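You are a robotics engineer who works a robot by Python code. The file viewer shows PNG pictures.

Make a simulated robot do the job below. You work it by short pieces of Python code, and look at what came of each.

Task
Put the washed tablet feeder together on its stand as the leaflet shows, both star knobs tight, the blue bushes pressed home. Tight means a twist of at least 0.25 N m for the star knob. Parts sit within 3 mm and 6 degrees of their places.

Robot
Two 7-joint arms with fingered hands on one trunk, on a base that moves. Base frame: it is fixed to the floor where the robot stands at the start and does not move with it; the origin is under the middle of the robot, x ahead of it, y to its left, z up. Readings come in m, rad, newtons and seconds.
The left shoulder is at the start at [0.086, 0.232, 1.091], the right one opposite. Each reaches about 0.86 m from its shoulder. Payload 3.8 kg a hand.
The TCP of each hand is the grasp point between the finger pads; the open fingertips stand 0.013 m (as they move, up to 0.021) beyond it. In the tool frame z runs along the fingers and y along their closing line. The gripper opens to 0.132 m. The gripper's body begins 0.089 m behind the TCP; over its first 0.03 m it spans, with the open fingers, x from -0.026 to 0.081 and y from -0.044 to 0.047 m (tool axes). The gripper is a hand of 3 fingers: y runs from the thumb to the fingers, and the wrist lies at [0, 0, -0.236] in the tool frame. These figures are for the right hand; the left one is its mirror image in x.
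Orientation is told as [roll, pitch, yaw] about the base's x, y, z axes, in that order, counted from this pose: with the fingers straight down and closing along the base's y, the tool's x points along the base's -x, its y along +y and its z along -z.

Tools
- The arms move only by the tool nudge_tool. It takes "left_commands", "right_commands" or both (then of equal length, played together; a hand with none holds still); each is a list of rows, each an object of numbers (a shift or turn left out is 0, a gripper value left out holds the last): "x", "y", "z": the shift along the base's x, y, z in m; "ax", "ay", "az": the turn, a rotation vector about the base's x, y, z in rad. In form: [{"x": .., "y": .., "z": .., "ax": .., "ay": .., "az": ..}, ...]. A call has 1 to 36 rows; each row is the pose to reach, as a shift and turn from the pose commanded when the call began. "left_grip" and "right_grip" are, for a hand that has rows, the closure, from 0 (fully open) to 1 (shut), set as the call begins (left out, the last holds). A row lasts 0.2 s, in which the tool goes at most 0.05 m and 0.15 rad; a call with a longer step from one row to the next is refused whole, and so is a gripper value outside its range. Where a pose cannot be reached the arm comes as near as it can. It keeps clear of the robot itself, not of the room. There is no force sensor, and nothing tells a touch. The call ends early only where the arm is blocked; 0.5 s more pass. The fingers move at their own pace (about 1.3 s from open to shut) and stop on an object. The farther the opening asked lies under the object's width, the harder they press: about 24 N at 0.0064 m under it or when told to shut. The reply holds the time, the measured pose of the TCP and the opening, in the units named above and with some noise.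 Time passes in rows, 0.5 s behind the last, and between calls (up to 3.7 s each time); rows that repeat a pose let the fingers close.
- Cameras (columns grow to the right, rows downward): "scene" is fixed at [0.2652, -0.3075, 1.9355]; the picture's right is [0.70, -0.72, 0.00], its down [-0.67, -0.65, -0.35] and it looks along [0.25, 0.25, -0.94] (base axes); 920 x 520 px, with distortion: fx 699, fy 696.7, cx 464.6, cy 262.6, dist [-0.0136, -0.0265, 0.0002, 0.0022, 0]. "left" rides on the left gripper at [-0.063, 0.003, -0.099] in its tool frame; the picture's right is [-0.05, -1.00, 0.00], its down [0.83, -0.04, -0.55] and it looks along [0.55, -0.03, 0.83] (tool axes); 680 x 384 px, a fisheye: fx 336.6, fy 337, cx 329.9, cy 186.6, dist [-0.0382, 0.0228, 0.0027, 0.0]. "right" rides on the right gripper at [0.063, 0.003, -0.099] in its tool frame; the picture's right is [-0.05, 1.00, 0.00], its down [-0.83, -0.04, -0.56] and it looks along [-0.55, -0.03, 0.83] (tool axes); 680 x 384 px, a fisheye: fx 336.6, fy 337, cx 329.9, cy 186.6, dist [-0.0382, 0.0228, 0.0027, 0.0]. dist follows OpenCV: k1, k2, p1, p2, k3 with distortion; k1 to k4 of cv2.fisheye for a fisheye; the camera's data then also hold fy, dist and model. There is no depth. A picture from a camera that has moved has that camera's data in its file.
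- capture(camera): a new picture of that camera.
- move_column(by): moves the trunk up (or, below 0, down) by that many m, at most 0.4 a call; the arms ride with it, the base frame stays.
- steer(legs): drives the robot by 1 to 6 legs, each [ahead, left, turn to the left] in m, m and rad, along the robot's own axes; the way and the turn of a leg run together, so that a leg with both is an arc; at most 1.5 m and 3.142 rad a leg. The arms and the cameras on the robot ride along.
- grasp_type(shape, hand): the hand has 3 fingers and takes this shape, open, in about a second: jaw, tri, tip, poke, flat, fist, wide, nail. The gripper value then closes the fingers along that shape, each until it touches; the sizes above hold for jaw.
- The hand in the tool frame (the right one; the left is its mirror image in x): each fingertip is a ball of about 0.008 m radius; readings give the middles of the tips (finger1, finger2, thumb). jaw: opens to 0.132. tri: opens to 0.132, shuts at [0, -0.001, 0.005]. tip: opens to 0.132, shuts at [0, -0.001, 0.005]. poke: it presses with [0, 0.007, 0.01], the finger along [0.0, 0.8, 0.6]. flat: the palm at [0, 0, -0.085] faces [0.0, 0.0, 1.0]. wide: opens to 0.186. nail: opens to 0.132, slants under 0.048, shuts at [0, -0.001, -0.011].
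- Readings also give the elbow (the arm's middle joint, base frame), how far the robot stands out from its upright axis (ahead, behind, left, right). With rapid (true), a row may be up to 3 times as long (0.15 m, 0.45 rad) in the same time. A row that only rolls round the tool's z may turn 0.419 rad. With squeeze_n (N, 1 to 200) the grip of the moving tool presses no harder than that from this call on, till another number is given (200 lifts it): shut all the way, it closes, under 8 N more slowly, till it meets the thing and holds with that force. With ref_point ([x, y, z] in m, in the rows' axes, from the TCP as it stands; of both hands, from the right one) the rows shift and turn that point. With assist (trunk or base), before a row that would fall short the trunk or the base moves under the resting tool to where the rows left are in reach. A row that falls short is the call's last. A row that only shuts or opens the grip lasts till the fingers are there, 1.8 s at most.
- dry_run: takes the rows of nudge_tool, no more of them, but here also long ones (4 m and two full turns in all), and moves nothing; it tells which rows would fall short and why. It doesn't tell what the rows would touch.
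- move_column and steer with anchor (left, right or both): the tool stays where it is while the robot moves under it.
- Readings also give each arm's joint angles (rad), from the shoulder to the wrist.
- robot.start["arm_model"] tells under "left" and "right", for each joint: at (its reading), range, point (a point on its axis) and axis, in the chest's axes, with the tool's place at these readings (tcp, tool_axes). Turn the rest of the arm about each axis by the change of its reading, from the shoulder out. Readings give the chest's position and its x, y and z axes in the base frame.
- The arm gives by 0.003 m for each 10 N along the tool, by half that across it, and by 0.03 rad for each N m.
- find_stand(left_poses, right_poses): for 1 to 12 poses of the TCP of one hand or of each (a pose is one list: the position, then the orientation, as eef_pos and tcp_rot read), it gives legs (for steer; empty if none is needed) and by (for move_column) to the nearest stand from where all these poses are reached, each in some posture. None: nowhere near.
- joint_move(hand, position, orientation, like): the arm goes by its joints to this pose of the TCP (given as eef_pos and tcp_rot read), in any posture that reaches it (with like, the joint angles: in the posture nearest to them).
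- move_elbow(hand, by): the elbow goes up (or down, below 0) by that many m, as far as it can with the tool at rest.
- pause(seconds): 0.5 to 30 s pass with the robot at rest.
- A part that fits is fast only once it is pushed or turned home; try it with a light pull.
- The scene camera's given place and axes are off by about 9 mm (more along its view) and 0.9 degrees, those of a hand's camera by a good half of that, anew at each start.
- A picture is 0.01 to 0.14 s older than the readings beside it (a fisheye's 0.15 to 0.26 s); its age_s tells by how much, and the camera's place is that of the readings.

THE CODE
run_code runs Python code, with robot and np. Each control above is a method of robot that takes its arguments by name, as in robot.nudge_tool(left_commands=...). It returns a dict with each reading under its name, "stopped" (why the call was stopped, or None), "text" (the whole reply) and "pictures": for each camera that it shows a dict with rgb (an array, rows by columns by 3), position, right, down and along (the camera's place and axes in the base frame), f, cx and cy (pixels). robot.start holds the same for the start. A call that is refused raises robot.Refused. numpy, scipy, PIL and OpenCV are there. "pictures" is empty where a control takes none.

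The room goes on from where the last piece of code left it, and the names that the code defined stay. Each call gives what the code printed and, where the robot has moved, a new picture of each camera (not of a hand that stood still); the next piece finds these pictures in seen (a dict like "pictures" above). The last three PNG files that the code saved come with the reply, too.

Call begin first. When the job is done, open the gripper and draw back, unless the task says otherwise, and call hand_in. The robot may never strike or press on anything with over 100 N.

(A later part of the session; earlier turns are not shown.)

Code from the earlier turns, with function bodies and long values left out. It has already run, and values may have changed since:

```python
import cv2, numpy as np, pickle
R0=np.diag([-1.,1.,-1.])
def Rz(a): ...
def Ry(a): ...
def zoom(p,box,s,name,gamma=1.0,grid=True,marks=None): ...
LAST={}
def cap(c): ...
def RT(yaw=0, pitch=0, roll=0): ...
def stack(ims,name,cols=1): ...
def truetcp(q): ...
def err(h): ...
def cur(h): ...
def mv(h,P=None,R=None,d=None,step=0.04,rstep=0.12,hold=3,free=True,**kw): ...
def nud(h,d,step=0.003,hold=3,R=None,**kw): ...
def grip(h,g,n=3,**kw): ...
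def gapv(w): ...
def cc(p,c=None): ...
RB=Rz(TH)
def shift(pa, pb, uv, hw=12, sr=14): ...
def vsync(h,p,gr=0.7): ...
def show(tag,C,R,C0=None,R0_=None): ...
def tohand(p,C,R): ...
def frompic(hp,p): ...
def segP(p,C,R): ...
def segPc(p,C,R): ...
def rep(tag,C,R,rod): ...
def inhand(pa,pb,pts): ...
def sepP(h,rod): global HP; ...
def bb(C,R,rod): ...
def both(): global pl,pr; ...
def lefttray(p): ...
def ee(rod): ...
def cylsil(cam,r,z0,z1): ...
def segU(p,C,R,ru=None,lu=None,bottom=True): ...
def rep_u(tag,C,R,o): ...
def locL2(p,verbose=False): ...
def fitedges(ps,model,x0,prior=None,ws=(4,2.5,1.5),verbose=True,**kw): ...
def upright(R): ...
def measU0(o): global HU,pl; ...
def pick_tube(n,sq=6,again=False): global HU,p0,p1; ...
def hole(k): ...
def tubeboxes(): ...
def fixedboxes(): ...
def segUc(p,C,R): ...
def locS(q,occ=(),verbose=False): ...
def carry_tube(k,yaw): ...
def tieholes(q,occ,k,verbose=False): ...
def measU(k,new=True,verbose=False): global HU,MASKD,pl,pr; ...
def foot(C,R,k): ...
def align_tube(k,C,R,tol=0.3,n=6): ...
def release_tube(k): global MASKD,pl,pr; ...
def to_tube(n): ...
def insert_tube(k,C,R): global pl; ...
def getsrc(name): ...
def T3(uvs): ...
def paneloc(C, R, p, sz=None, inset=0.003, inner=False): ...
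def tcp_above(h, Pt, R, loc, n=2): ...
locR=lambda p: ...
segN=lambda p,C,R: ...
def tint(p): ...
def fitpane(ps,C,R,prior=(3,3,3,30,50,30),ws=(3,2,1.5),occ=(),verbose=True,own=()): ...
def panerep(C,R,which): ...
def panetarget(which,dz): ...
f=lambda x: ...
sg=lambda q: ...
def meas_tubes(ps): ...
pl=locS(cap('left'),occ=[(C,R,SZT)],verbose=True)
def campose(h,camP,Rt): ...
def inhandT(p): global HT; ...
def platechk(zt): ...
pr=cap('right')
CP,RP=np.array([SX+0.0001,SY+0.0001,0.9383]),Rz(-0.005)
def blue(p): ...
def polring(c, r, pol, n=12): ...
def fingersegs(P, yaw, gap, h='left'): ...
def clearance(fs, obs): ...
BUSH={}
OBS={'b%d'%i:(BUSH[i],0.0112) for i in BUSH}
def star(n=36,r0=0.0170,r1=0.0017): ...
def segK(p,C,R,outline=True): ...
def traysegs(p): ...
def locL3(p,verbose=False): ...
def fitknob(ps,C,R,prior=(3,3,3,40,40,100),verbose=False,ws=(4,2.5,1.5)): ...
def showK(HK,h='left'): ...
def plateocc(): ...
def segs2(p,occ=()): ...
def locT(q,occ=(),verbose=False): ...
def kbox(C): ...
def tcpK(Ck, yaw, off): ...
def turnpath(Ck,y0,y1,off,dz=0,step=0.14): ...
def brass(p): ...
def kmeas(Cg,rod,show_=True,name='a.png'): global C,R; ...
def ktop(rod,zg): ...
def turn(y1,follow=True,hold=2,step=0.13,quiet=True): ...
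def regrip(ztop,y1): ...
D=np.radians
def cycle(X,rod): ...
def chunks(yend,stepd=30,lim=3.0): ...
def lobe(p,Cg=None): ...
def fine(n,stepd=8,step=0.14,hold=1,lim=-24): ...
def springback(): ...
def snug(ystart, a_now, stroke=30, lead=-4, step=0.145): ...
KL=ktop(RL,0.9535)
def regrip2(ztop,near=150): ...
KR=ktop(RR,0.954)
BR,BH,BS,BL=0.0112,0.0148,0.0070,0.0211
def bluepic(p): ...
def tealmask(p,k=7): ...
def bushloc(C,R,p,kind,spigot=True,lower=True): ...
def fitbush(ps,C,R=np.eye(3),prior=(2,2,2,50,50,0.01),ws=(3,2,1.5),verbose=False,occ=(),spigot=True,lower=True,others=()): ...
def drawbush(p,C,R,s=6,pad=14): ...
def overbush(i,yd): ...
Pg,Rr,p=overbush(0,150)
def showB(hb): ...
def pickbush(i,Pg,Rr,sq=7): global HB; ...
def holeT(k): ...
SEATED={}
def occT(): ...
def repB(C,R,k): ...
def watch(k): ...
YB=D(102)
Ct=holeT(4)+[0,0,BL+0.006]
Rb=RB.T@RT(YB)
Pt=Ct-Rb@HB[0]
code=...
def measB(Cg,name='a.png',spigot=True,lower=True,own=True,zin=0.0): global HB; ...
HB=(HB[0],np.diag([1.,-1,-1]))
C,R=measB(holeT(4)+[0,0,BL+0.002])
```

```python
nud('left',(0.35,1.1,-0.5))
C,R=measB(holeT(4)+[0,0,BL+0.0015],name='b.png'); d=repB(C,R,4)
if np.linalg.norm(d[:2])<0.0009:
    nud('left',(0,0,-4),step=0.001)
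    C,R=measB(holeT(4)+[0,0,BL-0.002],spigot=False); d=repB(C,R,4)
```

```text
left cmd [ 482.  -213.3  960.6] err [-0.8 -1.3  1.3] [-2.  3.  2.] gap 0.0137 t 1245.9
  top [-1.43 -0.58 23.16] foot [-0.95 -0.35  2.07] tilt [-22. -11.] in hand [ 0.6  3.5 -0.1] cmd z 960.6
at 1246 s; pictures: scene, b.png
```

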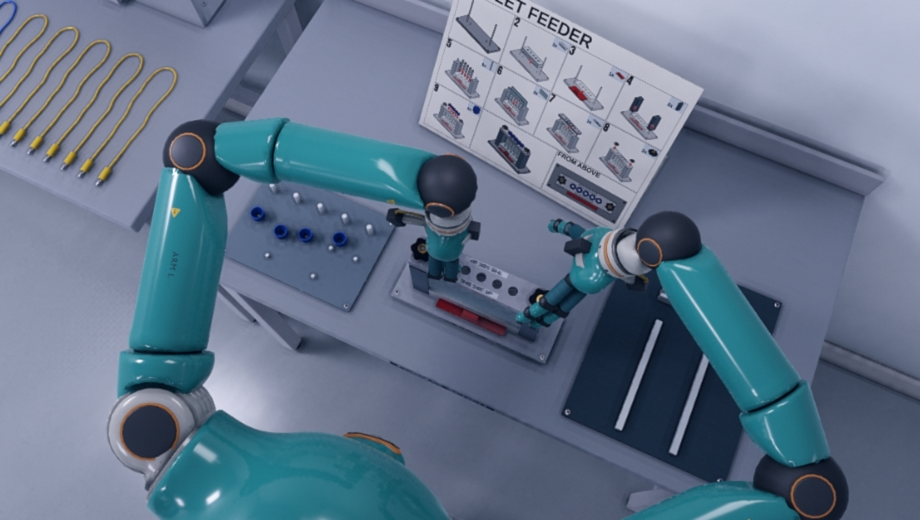

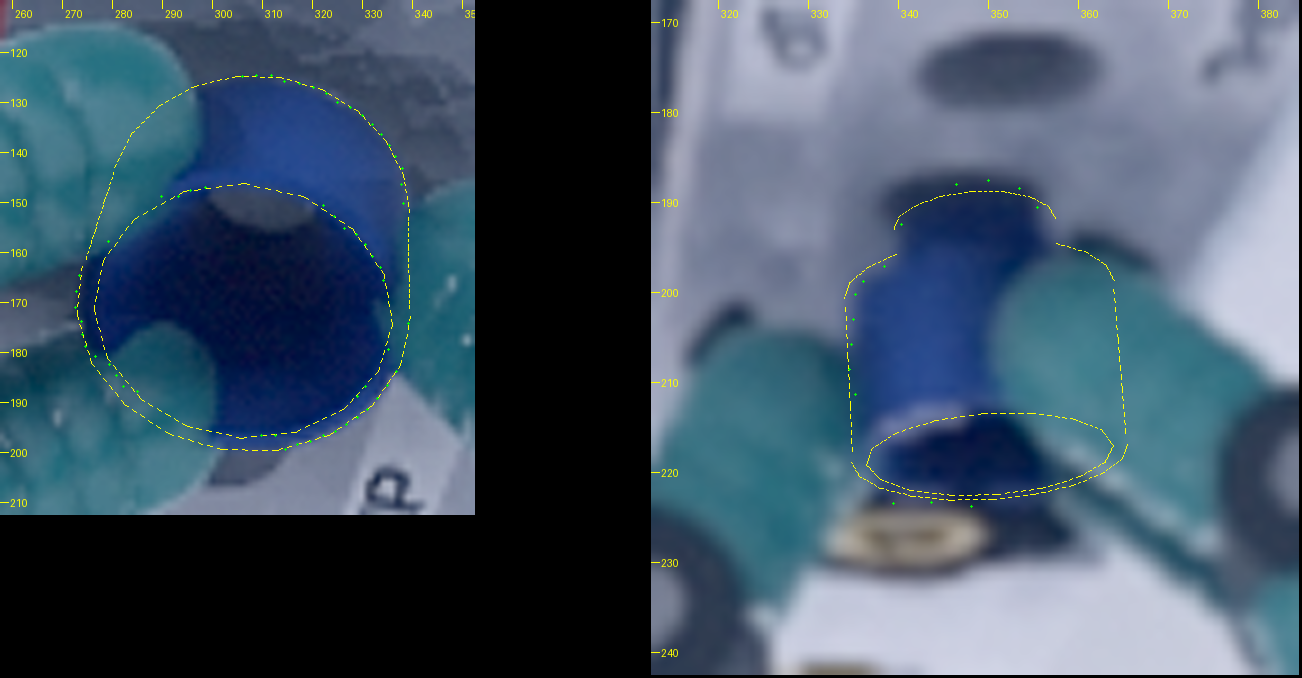

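```python
nud('left',(0.8,0.3,-1.0),hold=2)
nud('left',(0,0,-3.5),step=0.001)
C,R=measB(holeT(4)+[0,0,BL-0.002],spigot=False); d=repB(C,R,4)
zoom(pr,(315,165,385,235),10,'b.png',gamma=0.6)
```

```text
left cmd [ 482.8 -213.   959.6] err [-0.7  0.3  1.2] [-2.  3.  2.] gap 0.0137 t 1246.6
left cmd [ 482.8 -213.   956.1] err [0.2 0.7 0.7] [-2.  3.  2.] gap 0.0114 t 1248.5
  top [ 0.04  0.39 18.78] foot [ 0.64  0.76 -2.31] tilt [-28. -18.] in hand [ 0.6  3.6 -0. ] cmd z 956.1
at 1248 s; pictures: scene, left, a.png, b.png
```

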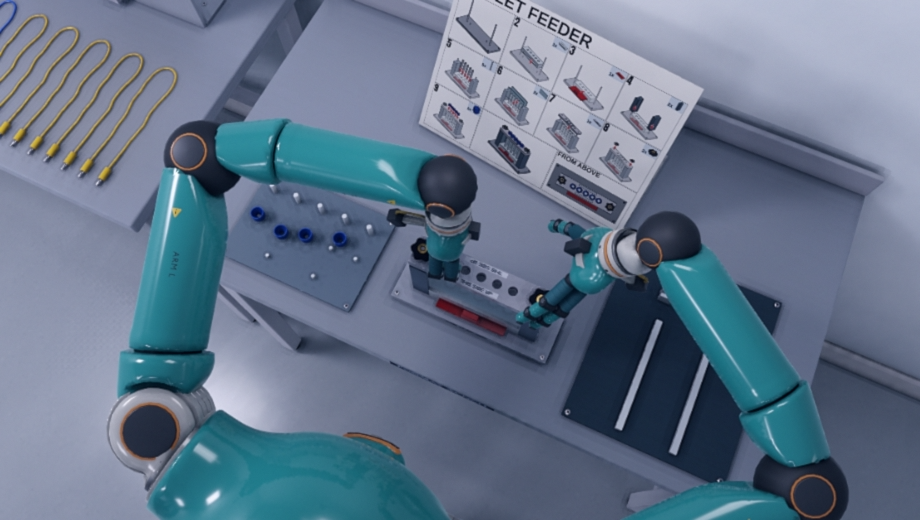

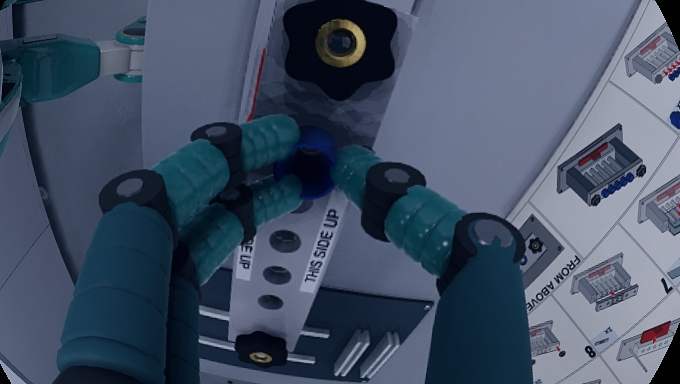

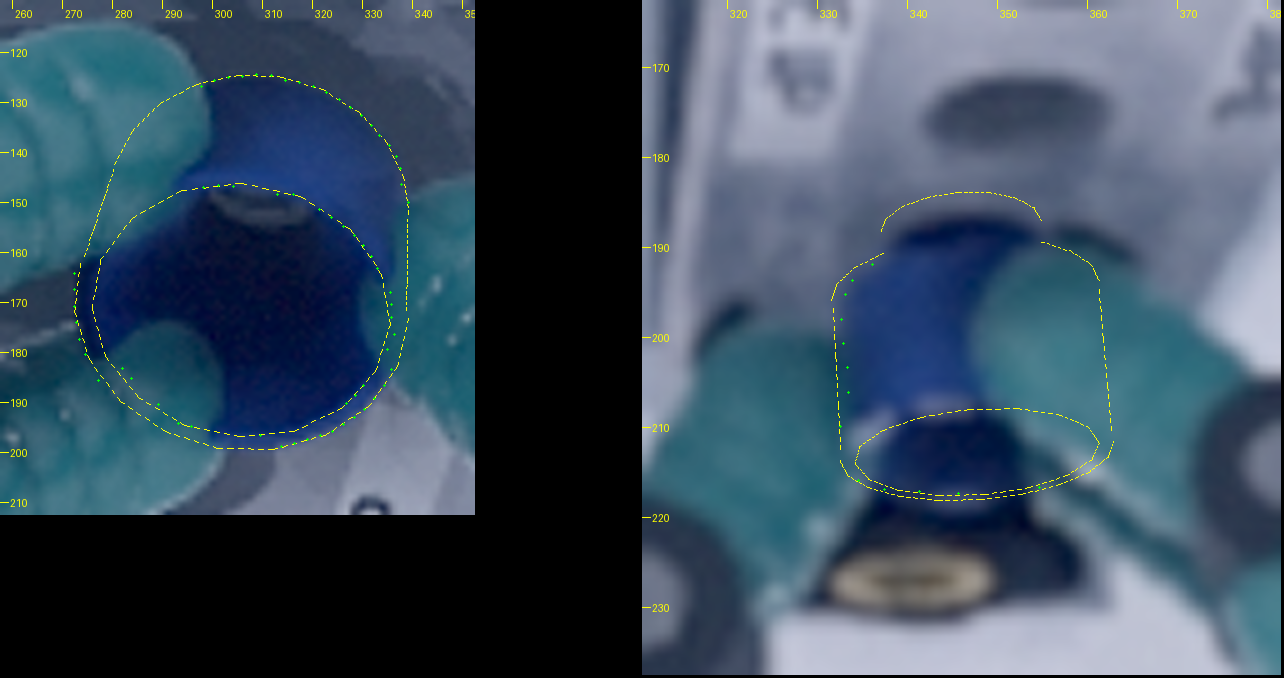

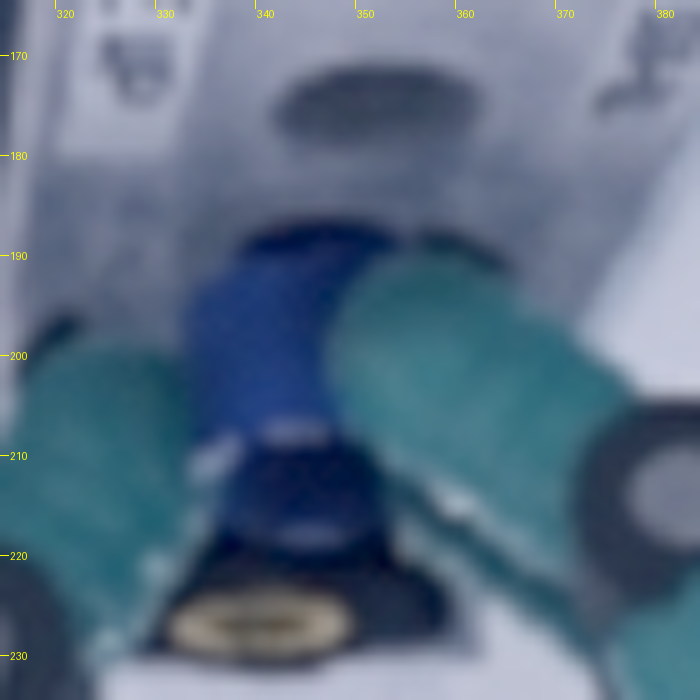

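```python
def rimtop(p,Cg):
    # height of the cup's rim from the watcher, the bush taken as standing on its hole's axis
    C,R=fitbush([p],np.array(Cg),np.eye(3),prior=(1.5,0.01,3,0.01,0.01,0.01),ws=(3,2,1.5),spigot=False,lower=False,others=list(SEATED.values()))
    return C
pls=[pl]; prs=[pr]
for i in range(3):
    nud('left',(0,0,-1.1),step=0.001)
    C,R=measB(C-[0,0,0.001],spigot=False,lower=False,name=None); d=repB(C,R,4); pls.append(pl); prs.append(pr)
stack([zoom(q,(320,175,375,235),7,None,gamma=0.6) for q in prs]+[zoom(q,(265,115,350,210),4.4,None,gamma=0.6) for q in pls],'a.png',4)
```

```text
left cmd [ 482.8 -213.   955. ] err [ 0.7 -0.4  0.2] [-2.  3.  2.] gap 0.0096 t 1249.6
  top [-0.18 -1.05 17.88] foot [-0.06 -0.54 -3.21] tilt [ -6. -24.] in hand [ 1.1  3.6 -0. ] cmd z 955.0
left cmd [ 482.8 -213.   953.9] err [ 0.2 -0.9 -0.8] [-2.  3.  1.] gap 0.0116 t 1251.1
  top [-0.07  0.28 16.01] foot [-0.82  0.6  -5.07] tilt [ 36. -15.] in hand [ 1.   3.4 -0. ] cmd z 953.9
left cmd [ 482.8 -213.   952.8] err [-0.8 -0.7  0. ] [-2.  3.  2.] gap 0.0111 t 1252.2
  top [-0.21 -0.15 14.35] foot [-0.38 -0.08 -6.75] tilt [ 8. -4.] in hand [1.  3.6 0. ] cmd z 952.8
at 1252 s; pictures: scene, left, a.png
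```

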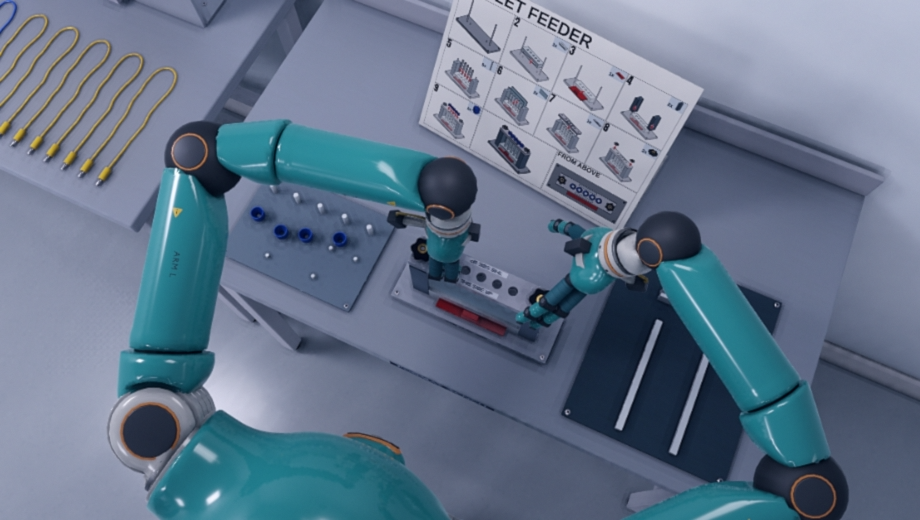

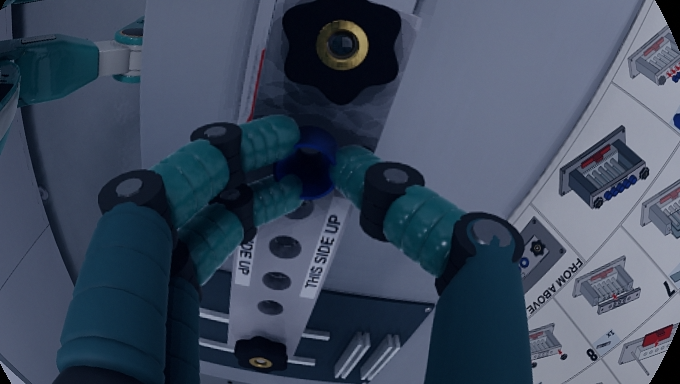

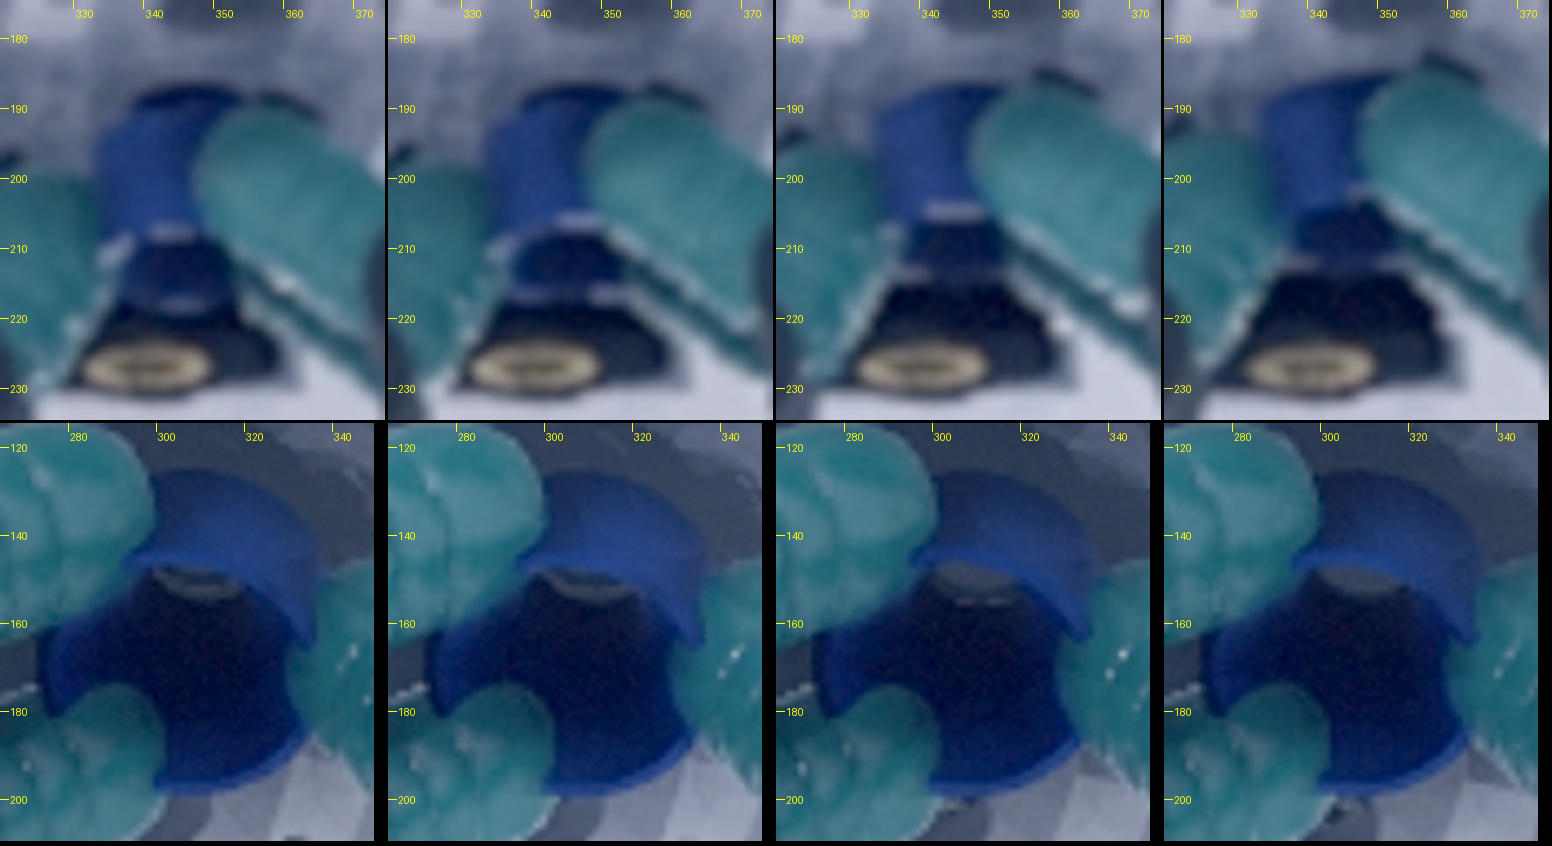

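```python
nud('left',(0,0,0.5),hold=1,quiet=True)
grip('left',gapv(0.028),n=5)
nud('left',(0,0,25),step=0.006)
C,R=measB(holeT(4)+[0,0,BH],spigot=False,own=False); d=repB(C,R,4)
zoom(pr,(315,165,385,235),10,'b.png',gamma=0.6); pr_a=pr
```

```text
left cmd [ 482.8 -213.   953.3] err [-0.3 -0.7 -0.2] [-2.  3.  2.] gap 0.0286 t 1254.9
left cmd [ 482.8 -213.   978.3] err [ 0.  -1.1 -1. ] [-2.  3.  2.] gap 0.0286 t 1256.6
  top [ 0.48  0.92 15.09] foot [ 0.68  0.29 -6.  ] tilt [-10.  30.] in hand [1.  3.6 0. ] cmd z 978.3
at 1257 s; pictures: scene, left, a.png, b.png
```

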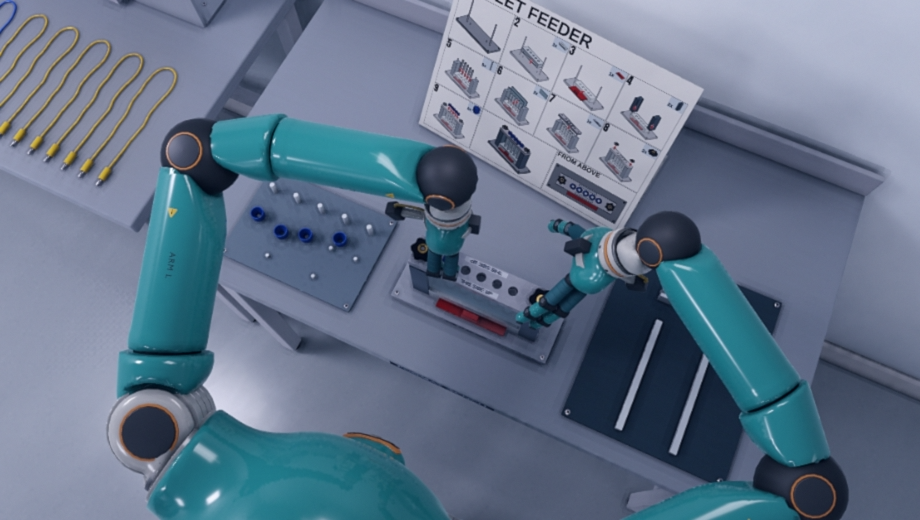

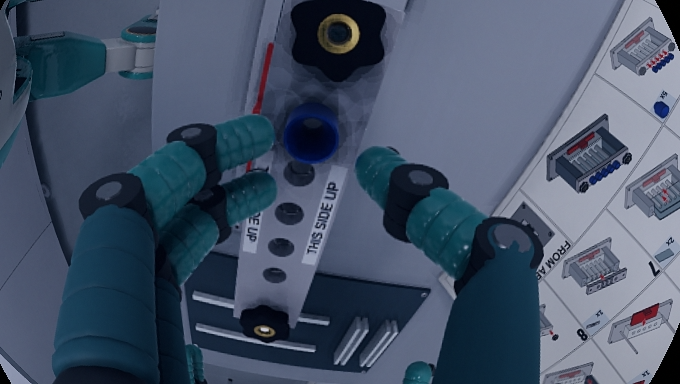

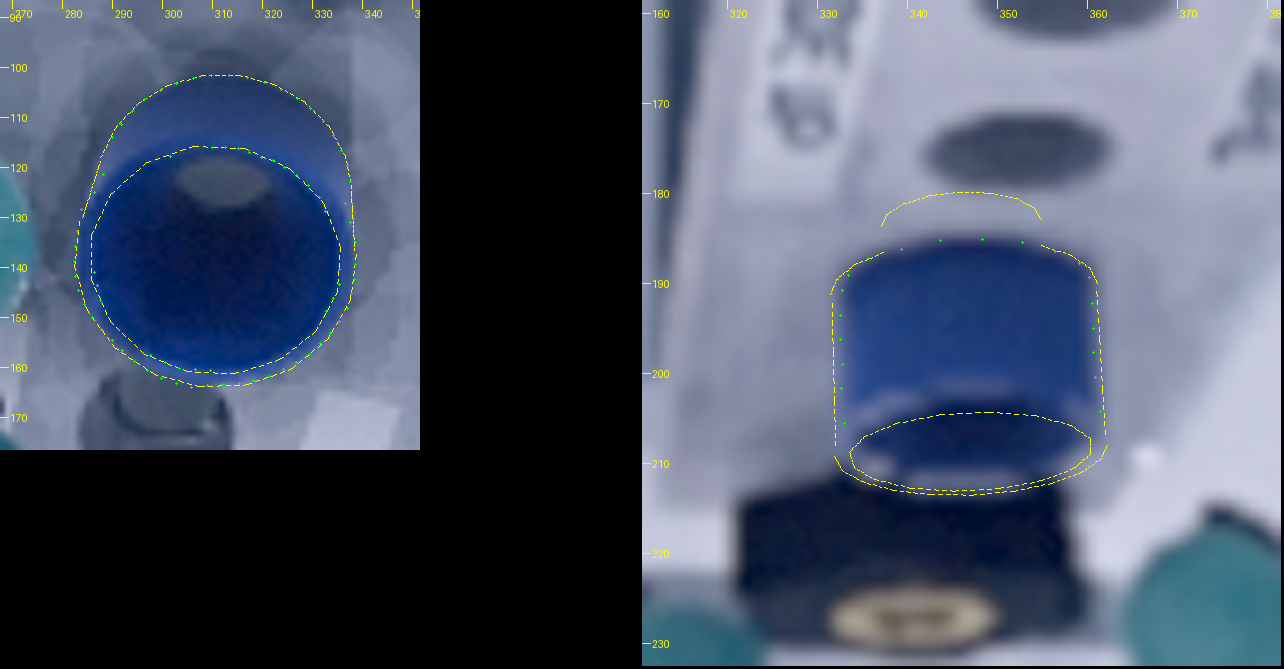

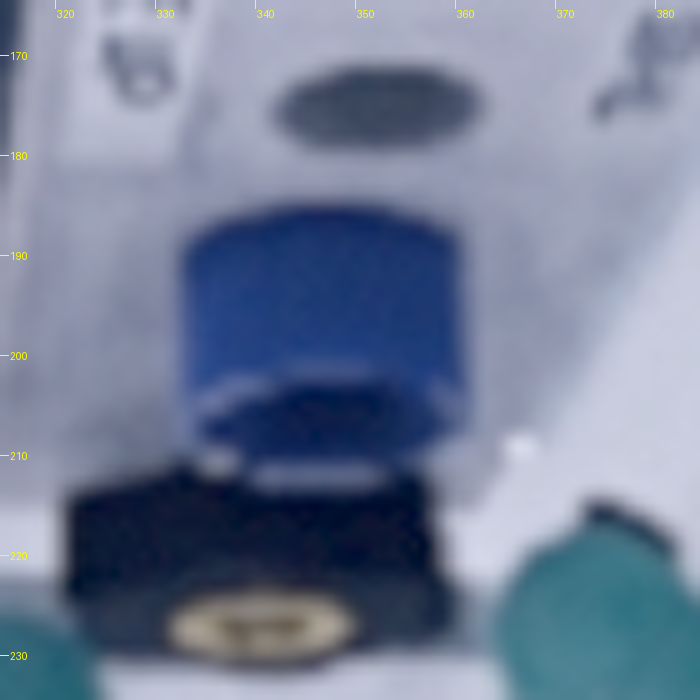

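```python
OFFP=np.array([0.0008,0.0045,0])
def press(k,over=(2,5,8),yaw=0.0):
    Rr=RT(yaw); Ct=holeT(k)+[0,0,BH]; Pc=Ct-RB.T@Rr@OFFP+[0,0,0.0129]
    mv('left',Pc+[0,0,0.014],Rr,grip=1.0,squeeze_n=200,quiet=True)
    q=locT(cap('left'),occT()+[(Ct,np.eye(3),(0.023,0.023,0.015))]); vsync('left',q)
    mv('left',Pc+[0,0,0.003],Rr,step=0.004,free=False,quiet=True); e0=err('left')[0][2]; ims=[]
    for o in over:
        mv('left',Pc-[0,0,o/1000],Rr,step=0.001,free=False,quiet=True); e,er=err('left')
        print('  over',o,'give',round(e[2]-e0,1),'~N',round((e[2]-e0)/0.3),e.round(1),er.round(0),np.round(np.array(LAST['left_fingertips'])*1000,1).tolist())
        ims.append(cap('right'))
        if e[2]-e0>7: break
    press.pl=cap('left')
    mv('left',Pc+[0,0,0.03],Rr,step=0.005,free=False,quiet=True)
    return ims
ims=press(4)
pr_b=cap('right')
print(shift(pr_a,pr_b,(346,190),hw=8,sr=4),shift(pr_a,pr_b,(352,175),hw=8,sr=4),shift(pr_a,pr_b,(346,204),hw=8,sr=4))
stack([zoom(q,(315,170,385,250),5,None,gamma=0.6) for q in [pr_a]+ims+[pr_b]],'a.png',5)
zoom(press.pl,(220,80,420,260),4,'b.png',gamma=0.6)
```

```text
vision TCP [ 481.2 -219.8  980.3] cmd off [-0.  -0.7  0. ] [-0.7  1.6 -1.2]
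  over 2 give 0.5 ~N 2 [-0.6  0.8  0.8] [-1.  0. -2.] [[-11.8, 2.4, 3.8], [11.5, 2.3, 3.7], [0.1, -1.3, 1.9]]
  over 5 give 2.7 ~N 9 [-0.1  1.9  3. ] [-3.  0. -2.] [[-11.6, 3.0, 2.4], [12.1, 1.3, 3.7], [0.0, 0.0, 2.6]]
  over 8 give 5.6 ~N 19 [-0.1  1.9  5.9] [-3. -2. -2.] [[-11.6, 3.0, 2.4], [12.1, 1.3, 3.7], [0.0, 0.0, 2.6]]
[ 0.52 -0.14  1.  ] [ 0.09 -0.04  1.  ] [ 0.63 -0.1   0.98]
at 1269 s; pictures: scene, left, a.png, b.png
```

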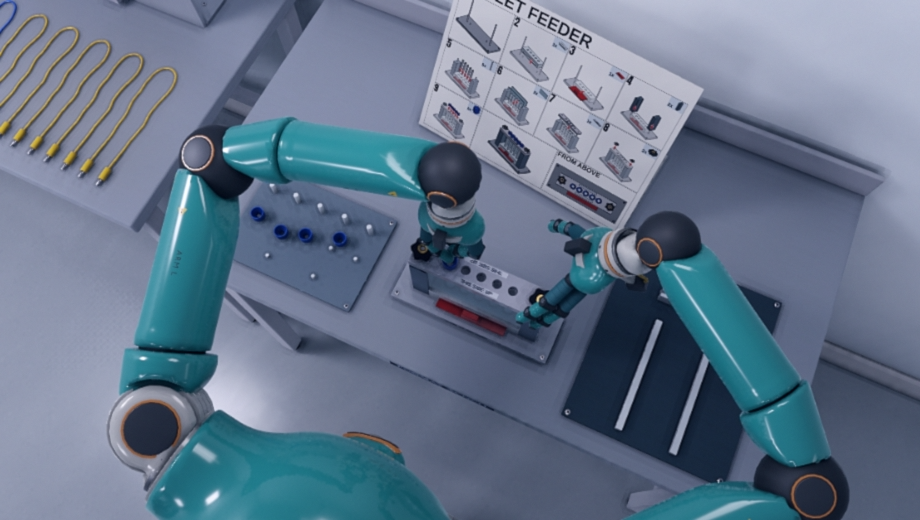

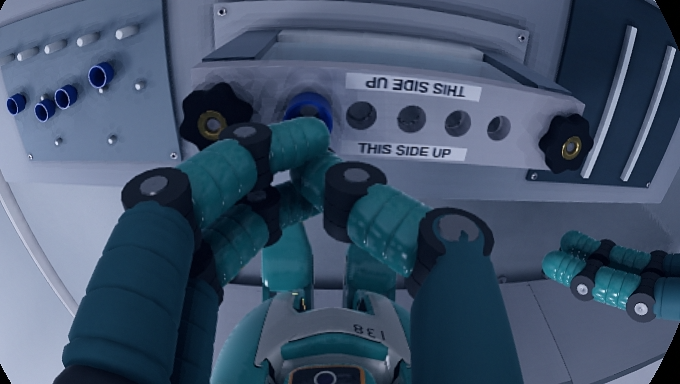

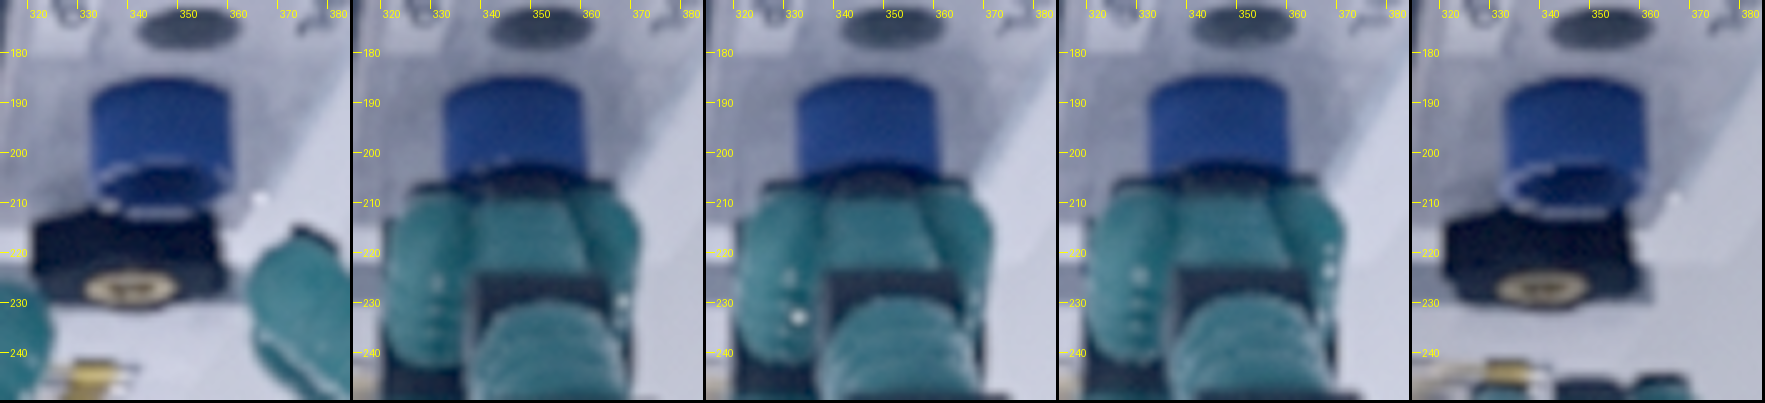

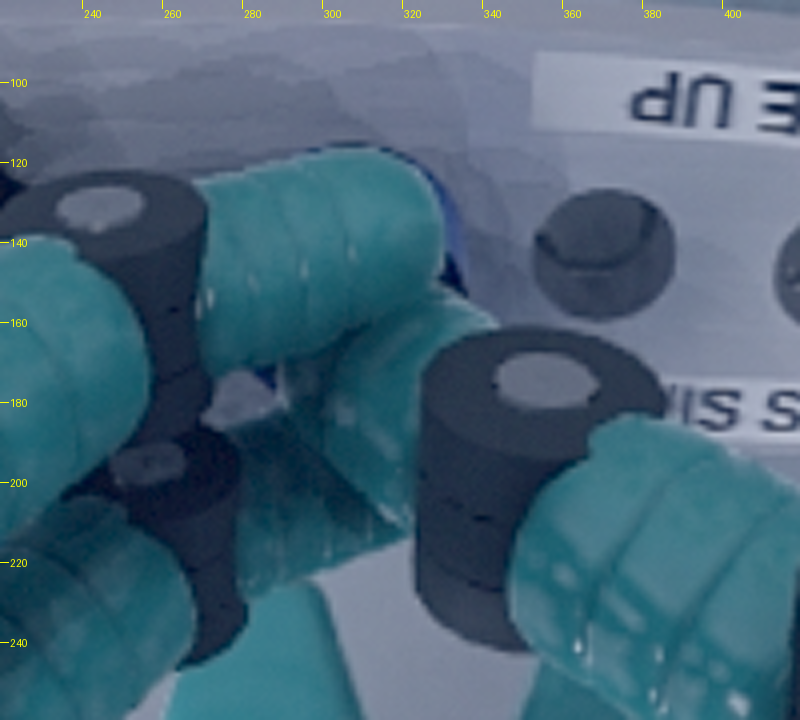

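```python
def pulltest(k,yaw=YB,up=2.5,gap=0.0155):
    Rr=RT(yaw); Ct=holeT(k)+[0,0,BH]; Pg=Ct-RB.T@Rr@np.array([0.0005,0.0034,0])+[0,0,0.0008]
    mv('left',Pg+[0,0,0.03],Rr,grip=gapv(0.027),quiet=True)
    mv('left',Pg+[0,0,0.014],Rr,step=0.006,quiet=True)
    q=locT(cap('left'),occT()+[(Ct,np.eye(3),(0.023,0.023,0.015))]); vsync('left',q)
    mv('left',Pg,Rr,step=0.004,free=False,quiet=True); a=cap('right')
    grip('left',gapv(gap),n=6,squeeze_n=6); b=cap('right'); bl=cap('left')
    nud('left',(0,0,up),step=0.001); c=cap('right'); cl=cap('left')
    return a,b,c,bl,cl
a,b,c,bl,cl=pulltest(4)
stack([zoom(q,(315,170,385,230),6,None,gamma=0.6) for q in (a,b,c)]+[zoom(q,(265,110,350,210),4,None,gamma=0.6) for q in (bl,cl)],'a.png',3)
```

```text
vision TCP [ 484.5 -211.6  968.8] cmd off [1.3 1.4 1. ] [3.3 1.4 0.2]
left cmd [ 483.5 -213.3  953.9] err [-1.5 -0.1 -1.2] [-3. -3. -1.] gap 0.0175 t 1279.5
left cmd [ 483.5 -213.3  956.4] err [-1.9 -0.5 -1.2] [-1. -2. -3.] gap 0.0175 t 1280.8
at 1281 s; pictures: scene, left, a.png
```

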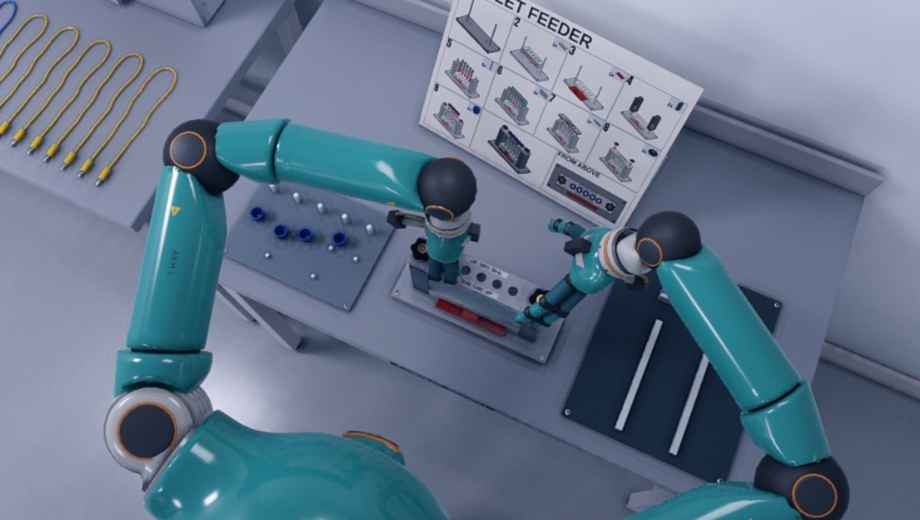

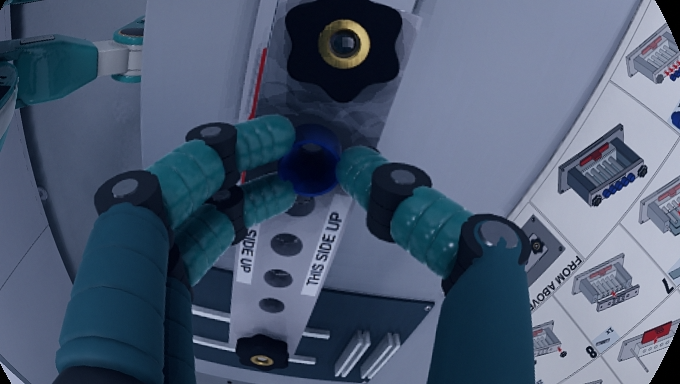

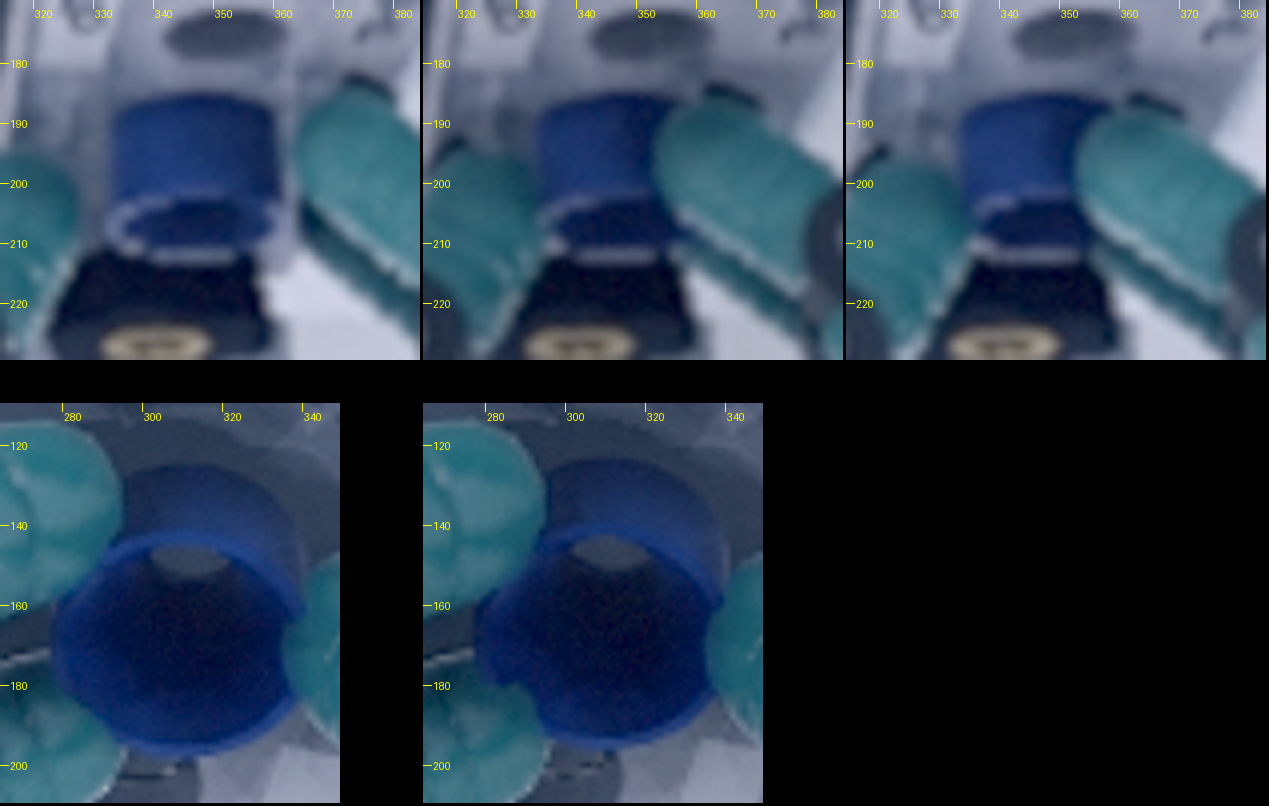

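```python
grip('left',gapv(0.027),n=4,quiet=True)
nud('left',(0,0,25),step=0.008,hold=0,quiet=True)
SEATED[4]=holeT(4)+[0,0,BH]
code='''
OFFB=np.array([0.0003,0.0034,0])
def pickbush(i,yd,sq=6,gap=0.015):
    global HB
    Rr=RT(D(yd)); Pg=BUSH[i]-RB.T@Rr@OFFB+[0,0,0.0004]
    mv('left',(None,None,1.0),hold=0,quiet=True)
    mv('left',(Pg[0],Pg[1],0.96) if cur('left')[0][1]>-0.1 else (Pg[0],max(Pg[1],-0.06),1.0),Rr,grip=gapv(0.027),hold=0,quiet=True)
    mv('left',Pg+[0,0,0.06],Rr,quiet=True)
    p=tcp_above('left',Pg+[0,0,0.022],Rr,lambda q:locL3(q),n=1)
    mv('left',Pg+[0,0,0.008],Rr,step=0.007,free=False,quiet=True)
    p=locL3(cap('left')); vsync('left',p)
    mv('left',Pg,Rr,step=0.004,free=False,quiet=True)
    p0=locL3(cap('left')); t,Rt=truetcp(cc(p0)); d=t-Pg; print('  tcp off',(d*1000).round(1))
    if np.linalg.norm(d[:2])>0.0008:
        nud('left',np.r_[-d[:2]*700,0],quiet=True); p0=locL3(cap('left')); t,Rt=truetcp(cc(p0)); print('  tcp off',((t-Pg)*1000).round(1))
    C0=BUSH.pop(i); OBS.pop('b%d'%i)
    grip('left',gapv(gap),n=7,squeeze_n=sq)
    p1=cap('left'); p1['dc']=p0['dc'].copy(); C,R=fitbush([p1],C0,prior=(2,2,0.2,40,40,0.01),ws=(5,3,1.5),others=list(BUSH.values())); HB=tohand(p1,C,R); showB(HB); show('  moved',C,R,C0)
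    nud('left',(0,0,10),step=0.002,hold=0,quiet=True); nud('left',(0,0,24),step=0.006,quiet=True)
    p2=cap('left'); p2['dc']=p0['dc'].copy(); C,R=fitbush([p2],*frompic(HB,p2),prior=(2,2,0.1,40,40,0.01),ws=(4,2.5,1.5),verbose=True); HB=tohand(p2,C,R); showB(HB)
    return drawbush(p2,C,R,6)
def overhole(k):
    global HB,ZIN
    ZIN=float(np.clip(HB[0][2],-0.0005,0.001)); HB=(HB[0],np.diag([1.,-1,-1]))
    mv('left',(None,None,1.0),step=0.03,hold=0,quiet=True)
    watch(k)
    Ct=holeT(k)+[0,0,BL+0.005]; Pt=Ct-RB.T@RT(YB)@HB[0]
    mv('left',(Pt[0],Pt[1],1.0),RT(YB),step=0.03,quiet=True); mv('left',Pt,RT(YB),step=0.008,quiet=True)
    for zf in (0.0025,0.002,0.0015,None):
        C,R=measB(Ct,zin=ZIN); d=repB(C,R,k)
        e=0.5*(d+(C-holeT(k)))[:2]*0.5+0.5*d[:2]
        if zf is None or (np.linalg.norm(e)<0.0007 and d[2]<0.0035): break
        nud('left',np.r_[-e*850,(zf-d[2])*1000],quiet=True); Ct=holeT(k)+[0,0,BL+zf]
    return C,R,d
'''
open('lib33.py','w').write(code); exec(code)
pickbush(1,150).save('b.png')
```

```text
vision TCP [479.6  -2.4 849.5] cmd off [-0.8 -1.2 -0.4] [-2.5  0.1  1. ]
  vision TCP [481.3   0.1 835.2] cmd off [ 0.8  0.6 -0.6] [-4.5  0.5  1.3]
  tcp off [-0.2  0.3 -0.1]
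left cmd [480.5  -0.6 827.8] err [-0.4  0.3  0.4] [10. -3.  2.] gap 0.0166 t 1293.2
  bush in hand [ 0.43  2.56 -0.12] axis [-6. 27.]
  moved [0.29 0.98 0.38] rot [ 25.7 -23.8  -0. ]
fit [  0.1    0.1   -0.04 -20.83   9.9   -0.  ] sd [0.05 0.04 0.08 4.48 5.53 0.01] n 102 med px 0.13
  bush in hand [ 0.46  2.42 -0.07] axis [-8.  4.]
at 1296 s; pictures: scene, left, b.png
```

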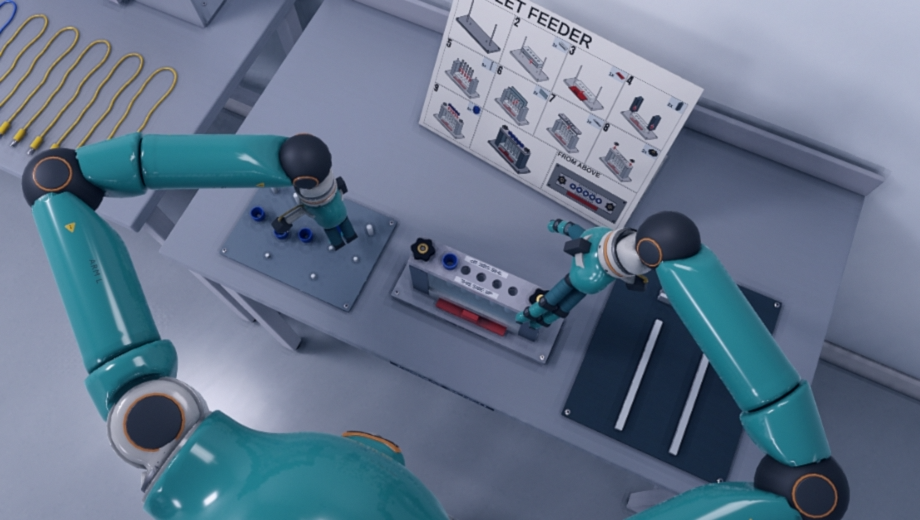

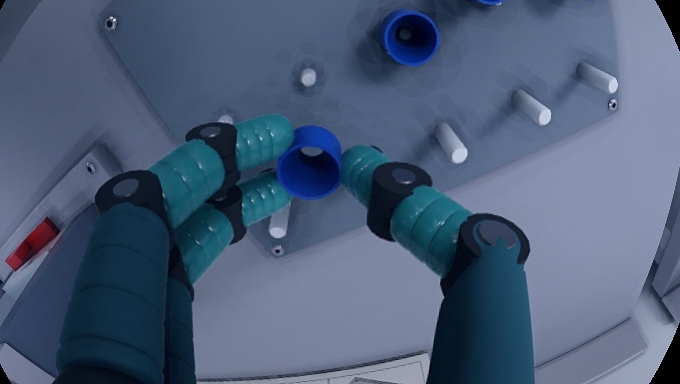

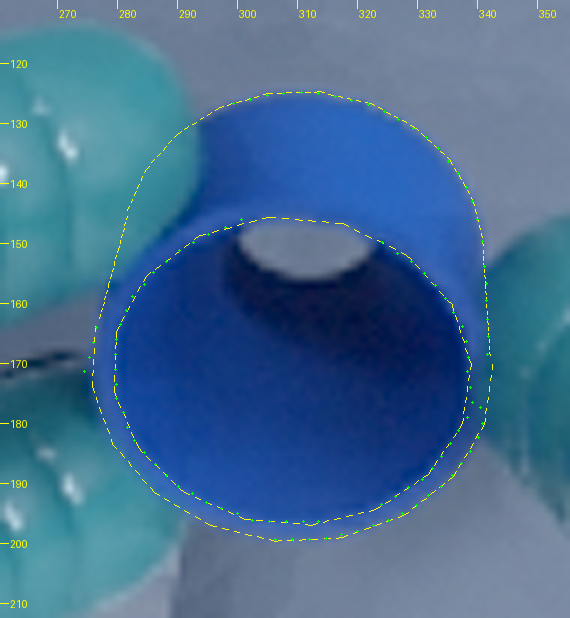

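```python
code='''
def overhole(k):
    global HB,ZIN
    ZIN=float(np.clip(HB[0][2],-0.0005,0.001)); HB=(HB[0],np.diag([1.,-1,-1]))
    mv('left',(None,None,1.0),step=0.03,hold=0,quiet=True)
    watch(k)
    Ct=holeT(k)+[0,0,BL+0.011]; Pt=Ct-RB.T@RT(YB)@HB[0]
    mv('left',(Pt[0],Pt[1],1.0),RT(YB),step=0.03,quiet=True); mv('left',Pt,RT(YB),step=0.008,quiet=True)
    for zf in (0.004,0.002,0.0018,0.0015,None):
        C,R=measB(Ct,zin=ZIN); d=repB(C,R,k)
        e=0.25*(C-holeT(k))[:2]+0.75*d[:2]
        if zf is None or (np.linalg.norm(e)<0.0007 and d[2]<0.0035): break
        nud('left',np.r_[-e*850,(zf-d[2])*1000],quiet=True); Ct=holeT(k)+[0,0,BL+zf]
    return C,R,d
'''
open('lib34.py','w').write(code); exec(code)
C,R,d=overhole(3)
```

```text
top [ 0.22  1.7  33.12] foot [ 0.86  1.65 12.03] tilt [-31.   2.] in hand [ 0.5  2.8 -0.1] cmd z 970.3
  top [-0.7  -1.   24.92] foot [-0.65 -1.77  3.84] tilt [-2. 36.] in hand [ 0.4  2.2 -0.1] cmd z 962.3
  top [ 0.35  0.36 22.71] foot [-0.07 -0.5   1.63] tilt [20. 41.] in hand [ 0.3  2.3 -0. ] cmd z 960.5
at 1305 s; pictures: scene, right, left, a.png
```

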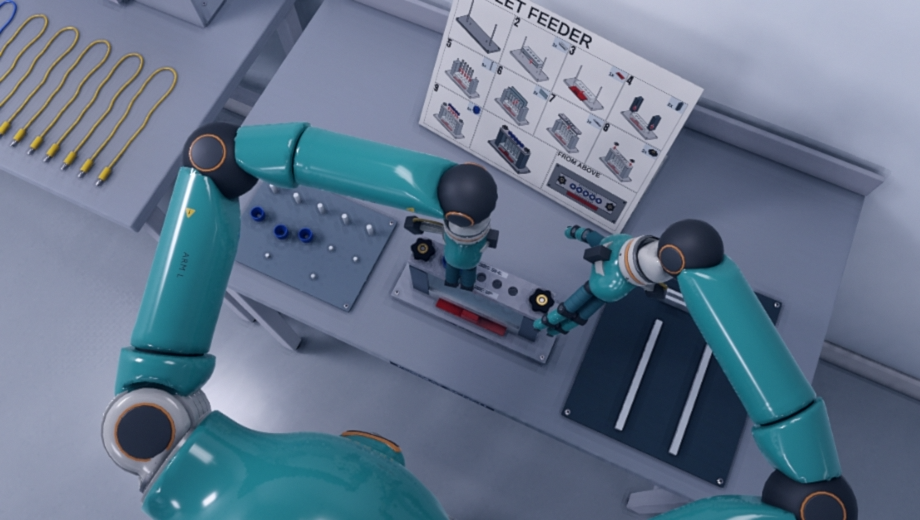

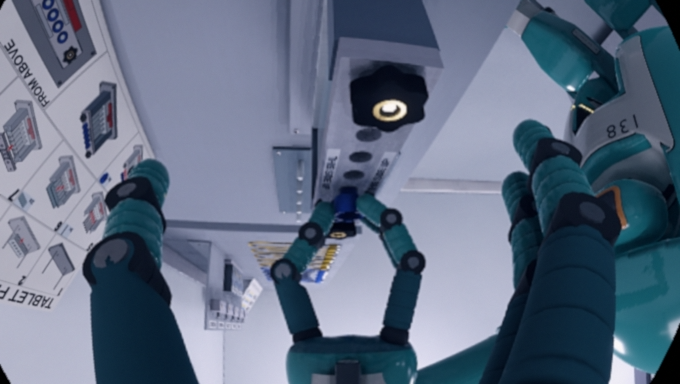

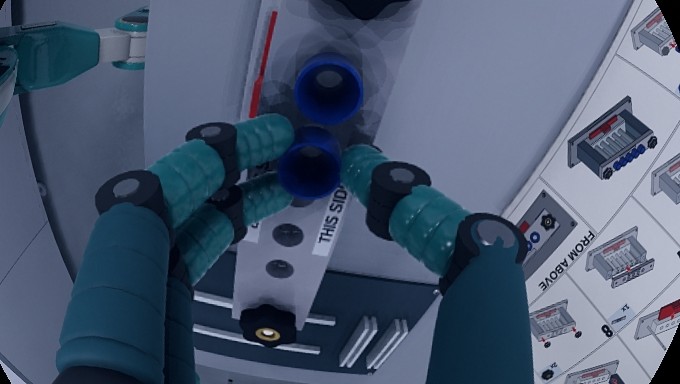

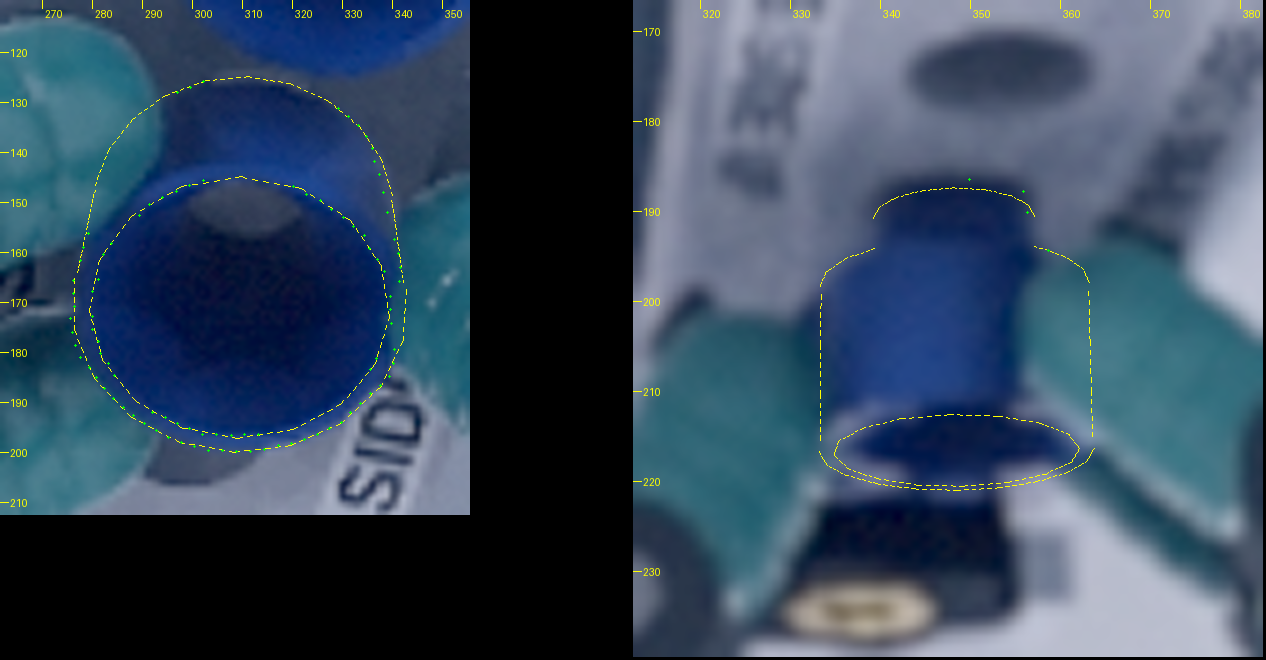

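```python
code='''
def insertB(k,d):
    p0=pl; q0=pr; ims=[(pl,pr)]
    nud('left',(0,0,-(d[2]*1000+3.2)),step=0.001,quiet=True); both(); ims.append((pl,pr))
    s=shift(bluepic(p0),bluepic(pl),(310,192),hw=9,sr=8); print('  slip px',s,err('left')[0].round(1))
    ok=abs(s[1])<2.2
    if ok:
        nud('left',(0,0,-2.9),step=0.001,quiet=True); both(); ims.append((pl,pr))
        s=shift(bluepic(p0),bluepic(pl),(310,192),hw=9,sr=8); print('  slip px',s,err('left')[0].round(1))
    stack([zoom(b,(320,170,380,235),6,None,gamma=0.6) for a,b in ims]+[zoom(a,(265,112,355,210),4,None,gamma=0.6) for a,b in ims],'a.png',len(ims))
    return ok
'''
open('lib35.py','w').write(code); exec(code)
print(insertB(3,d))
```

```text
slip px [ 1.18 -4.79  0.98] [-0.3  1.   0.7]
False
at 1307 s; pictures: scene, left, a.png
```

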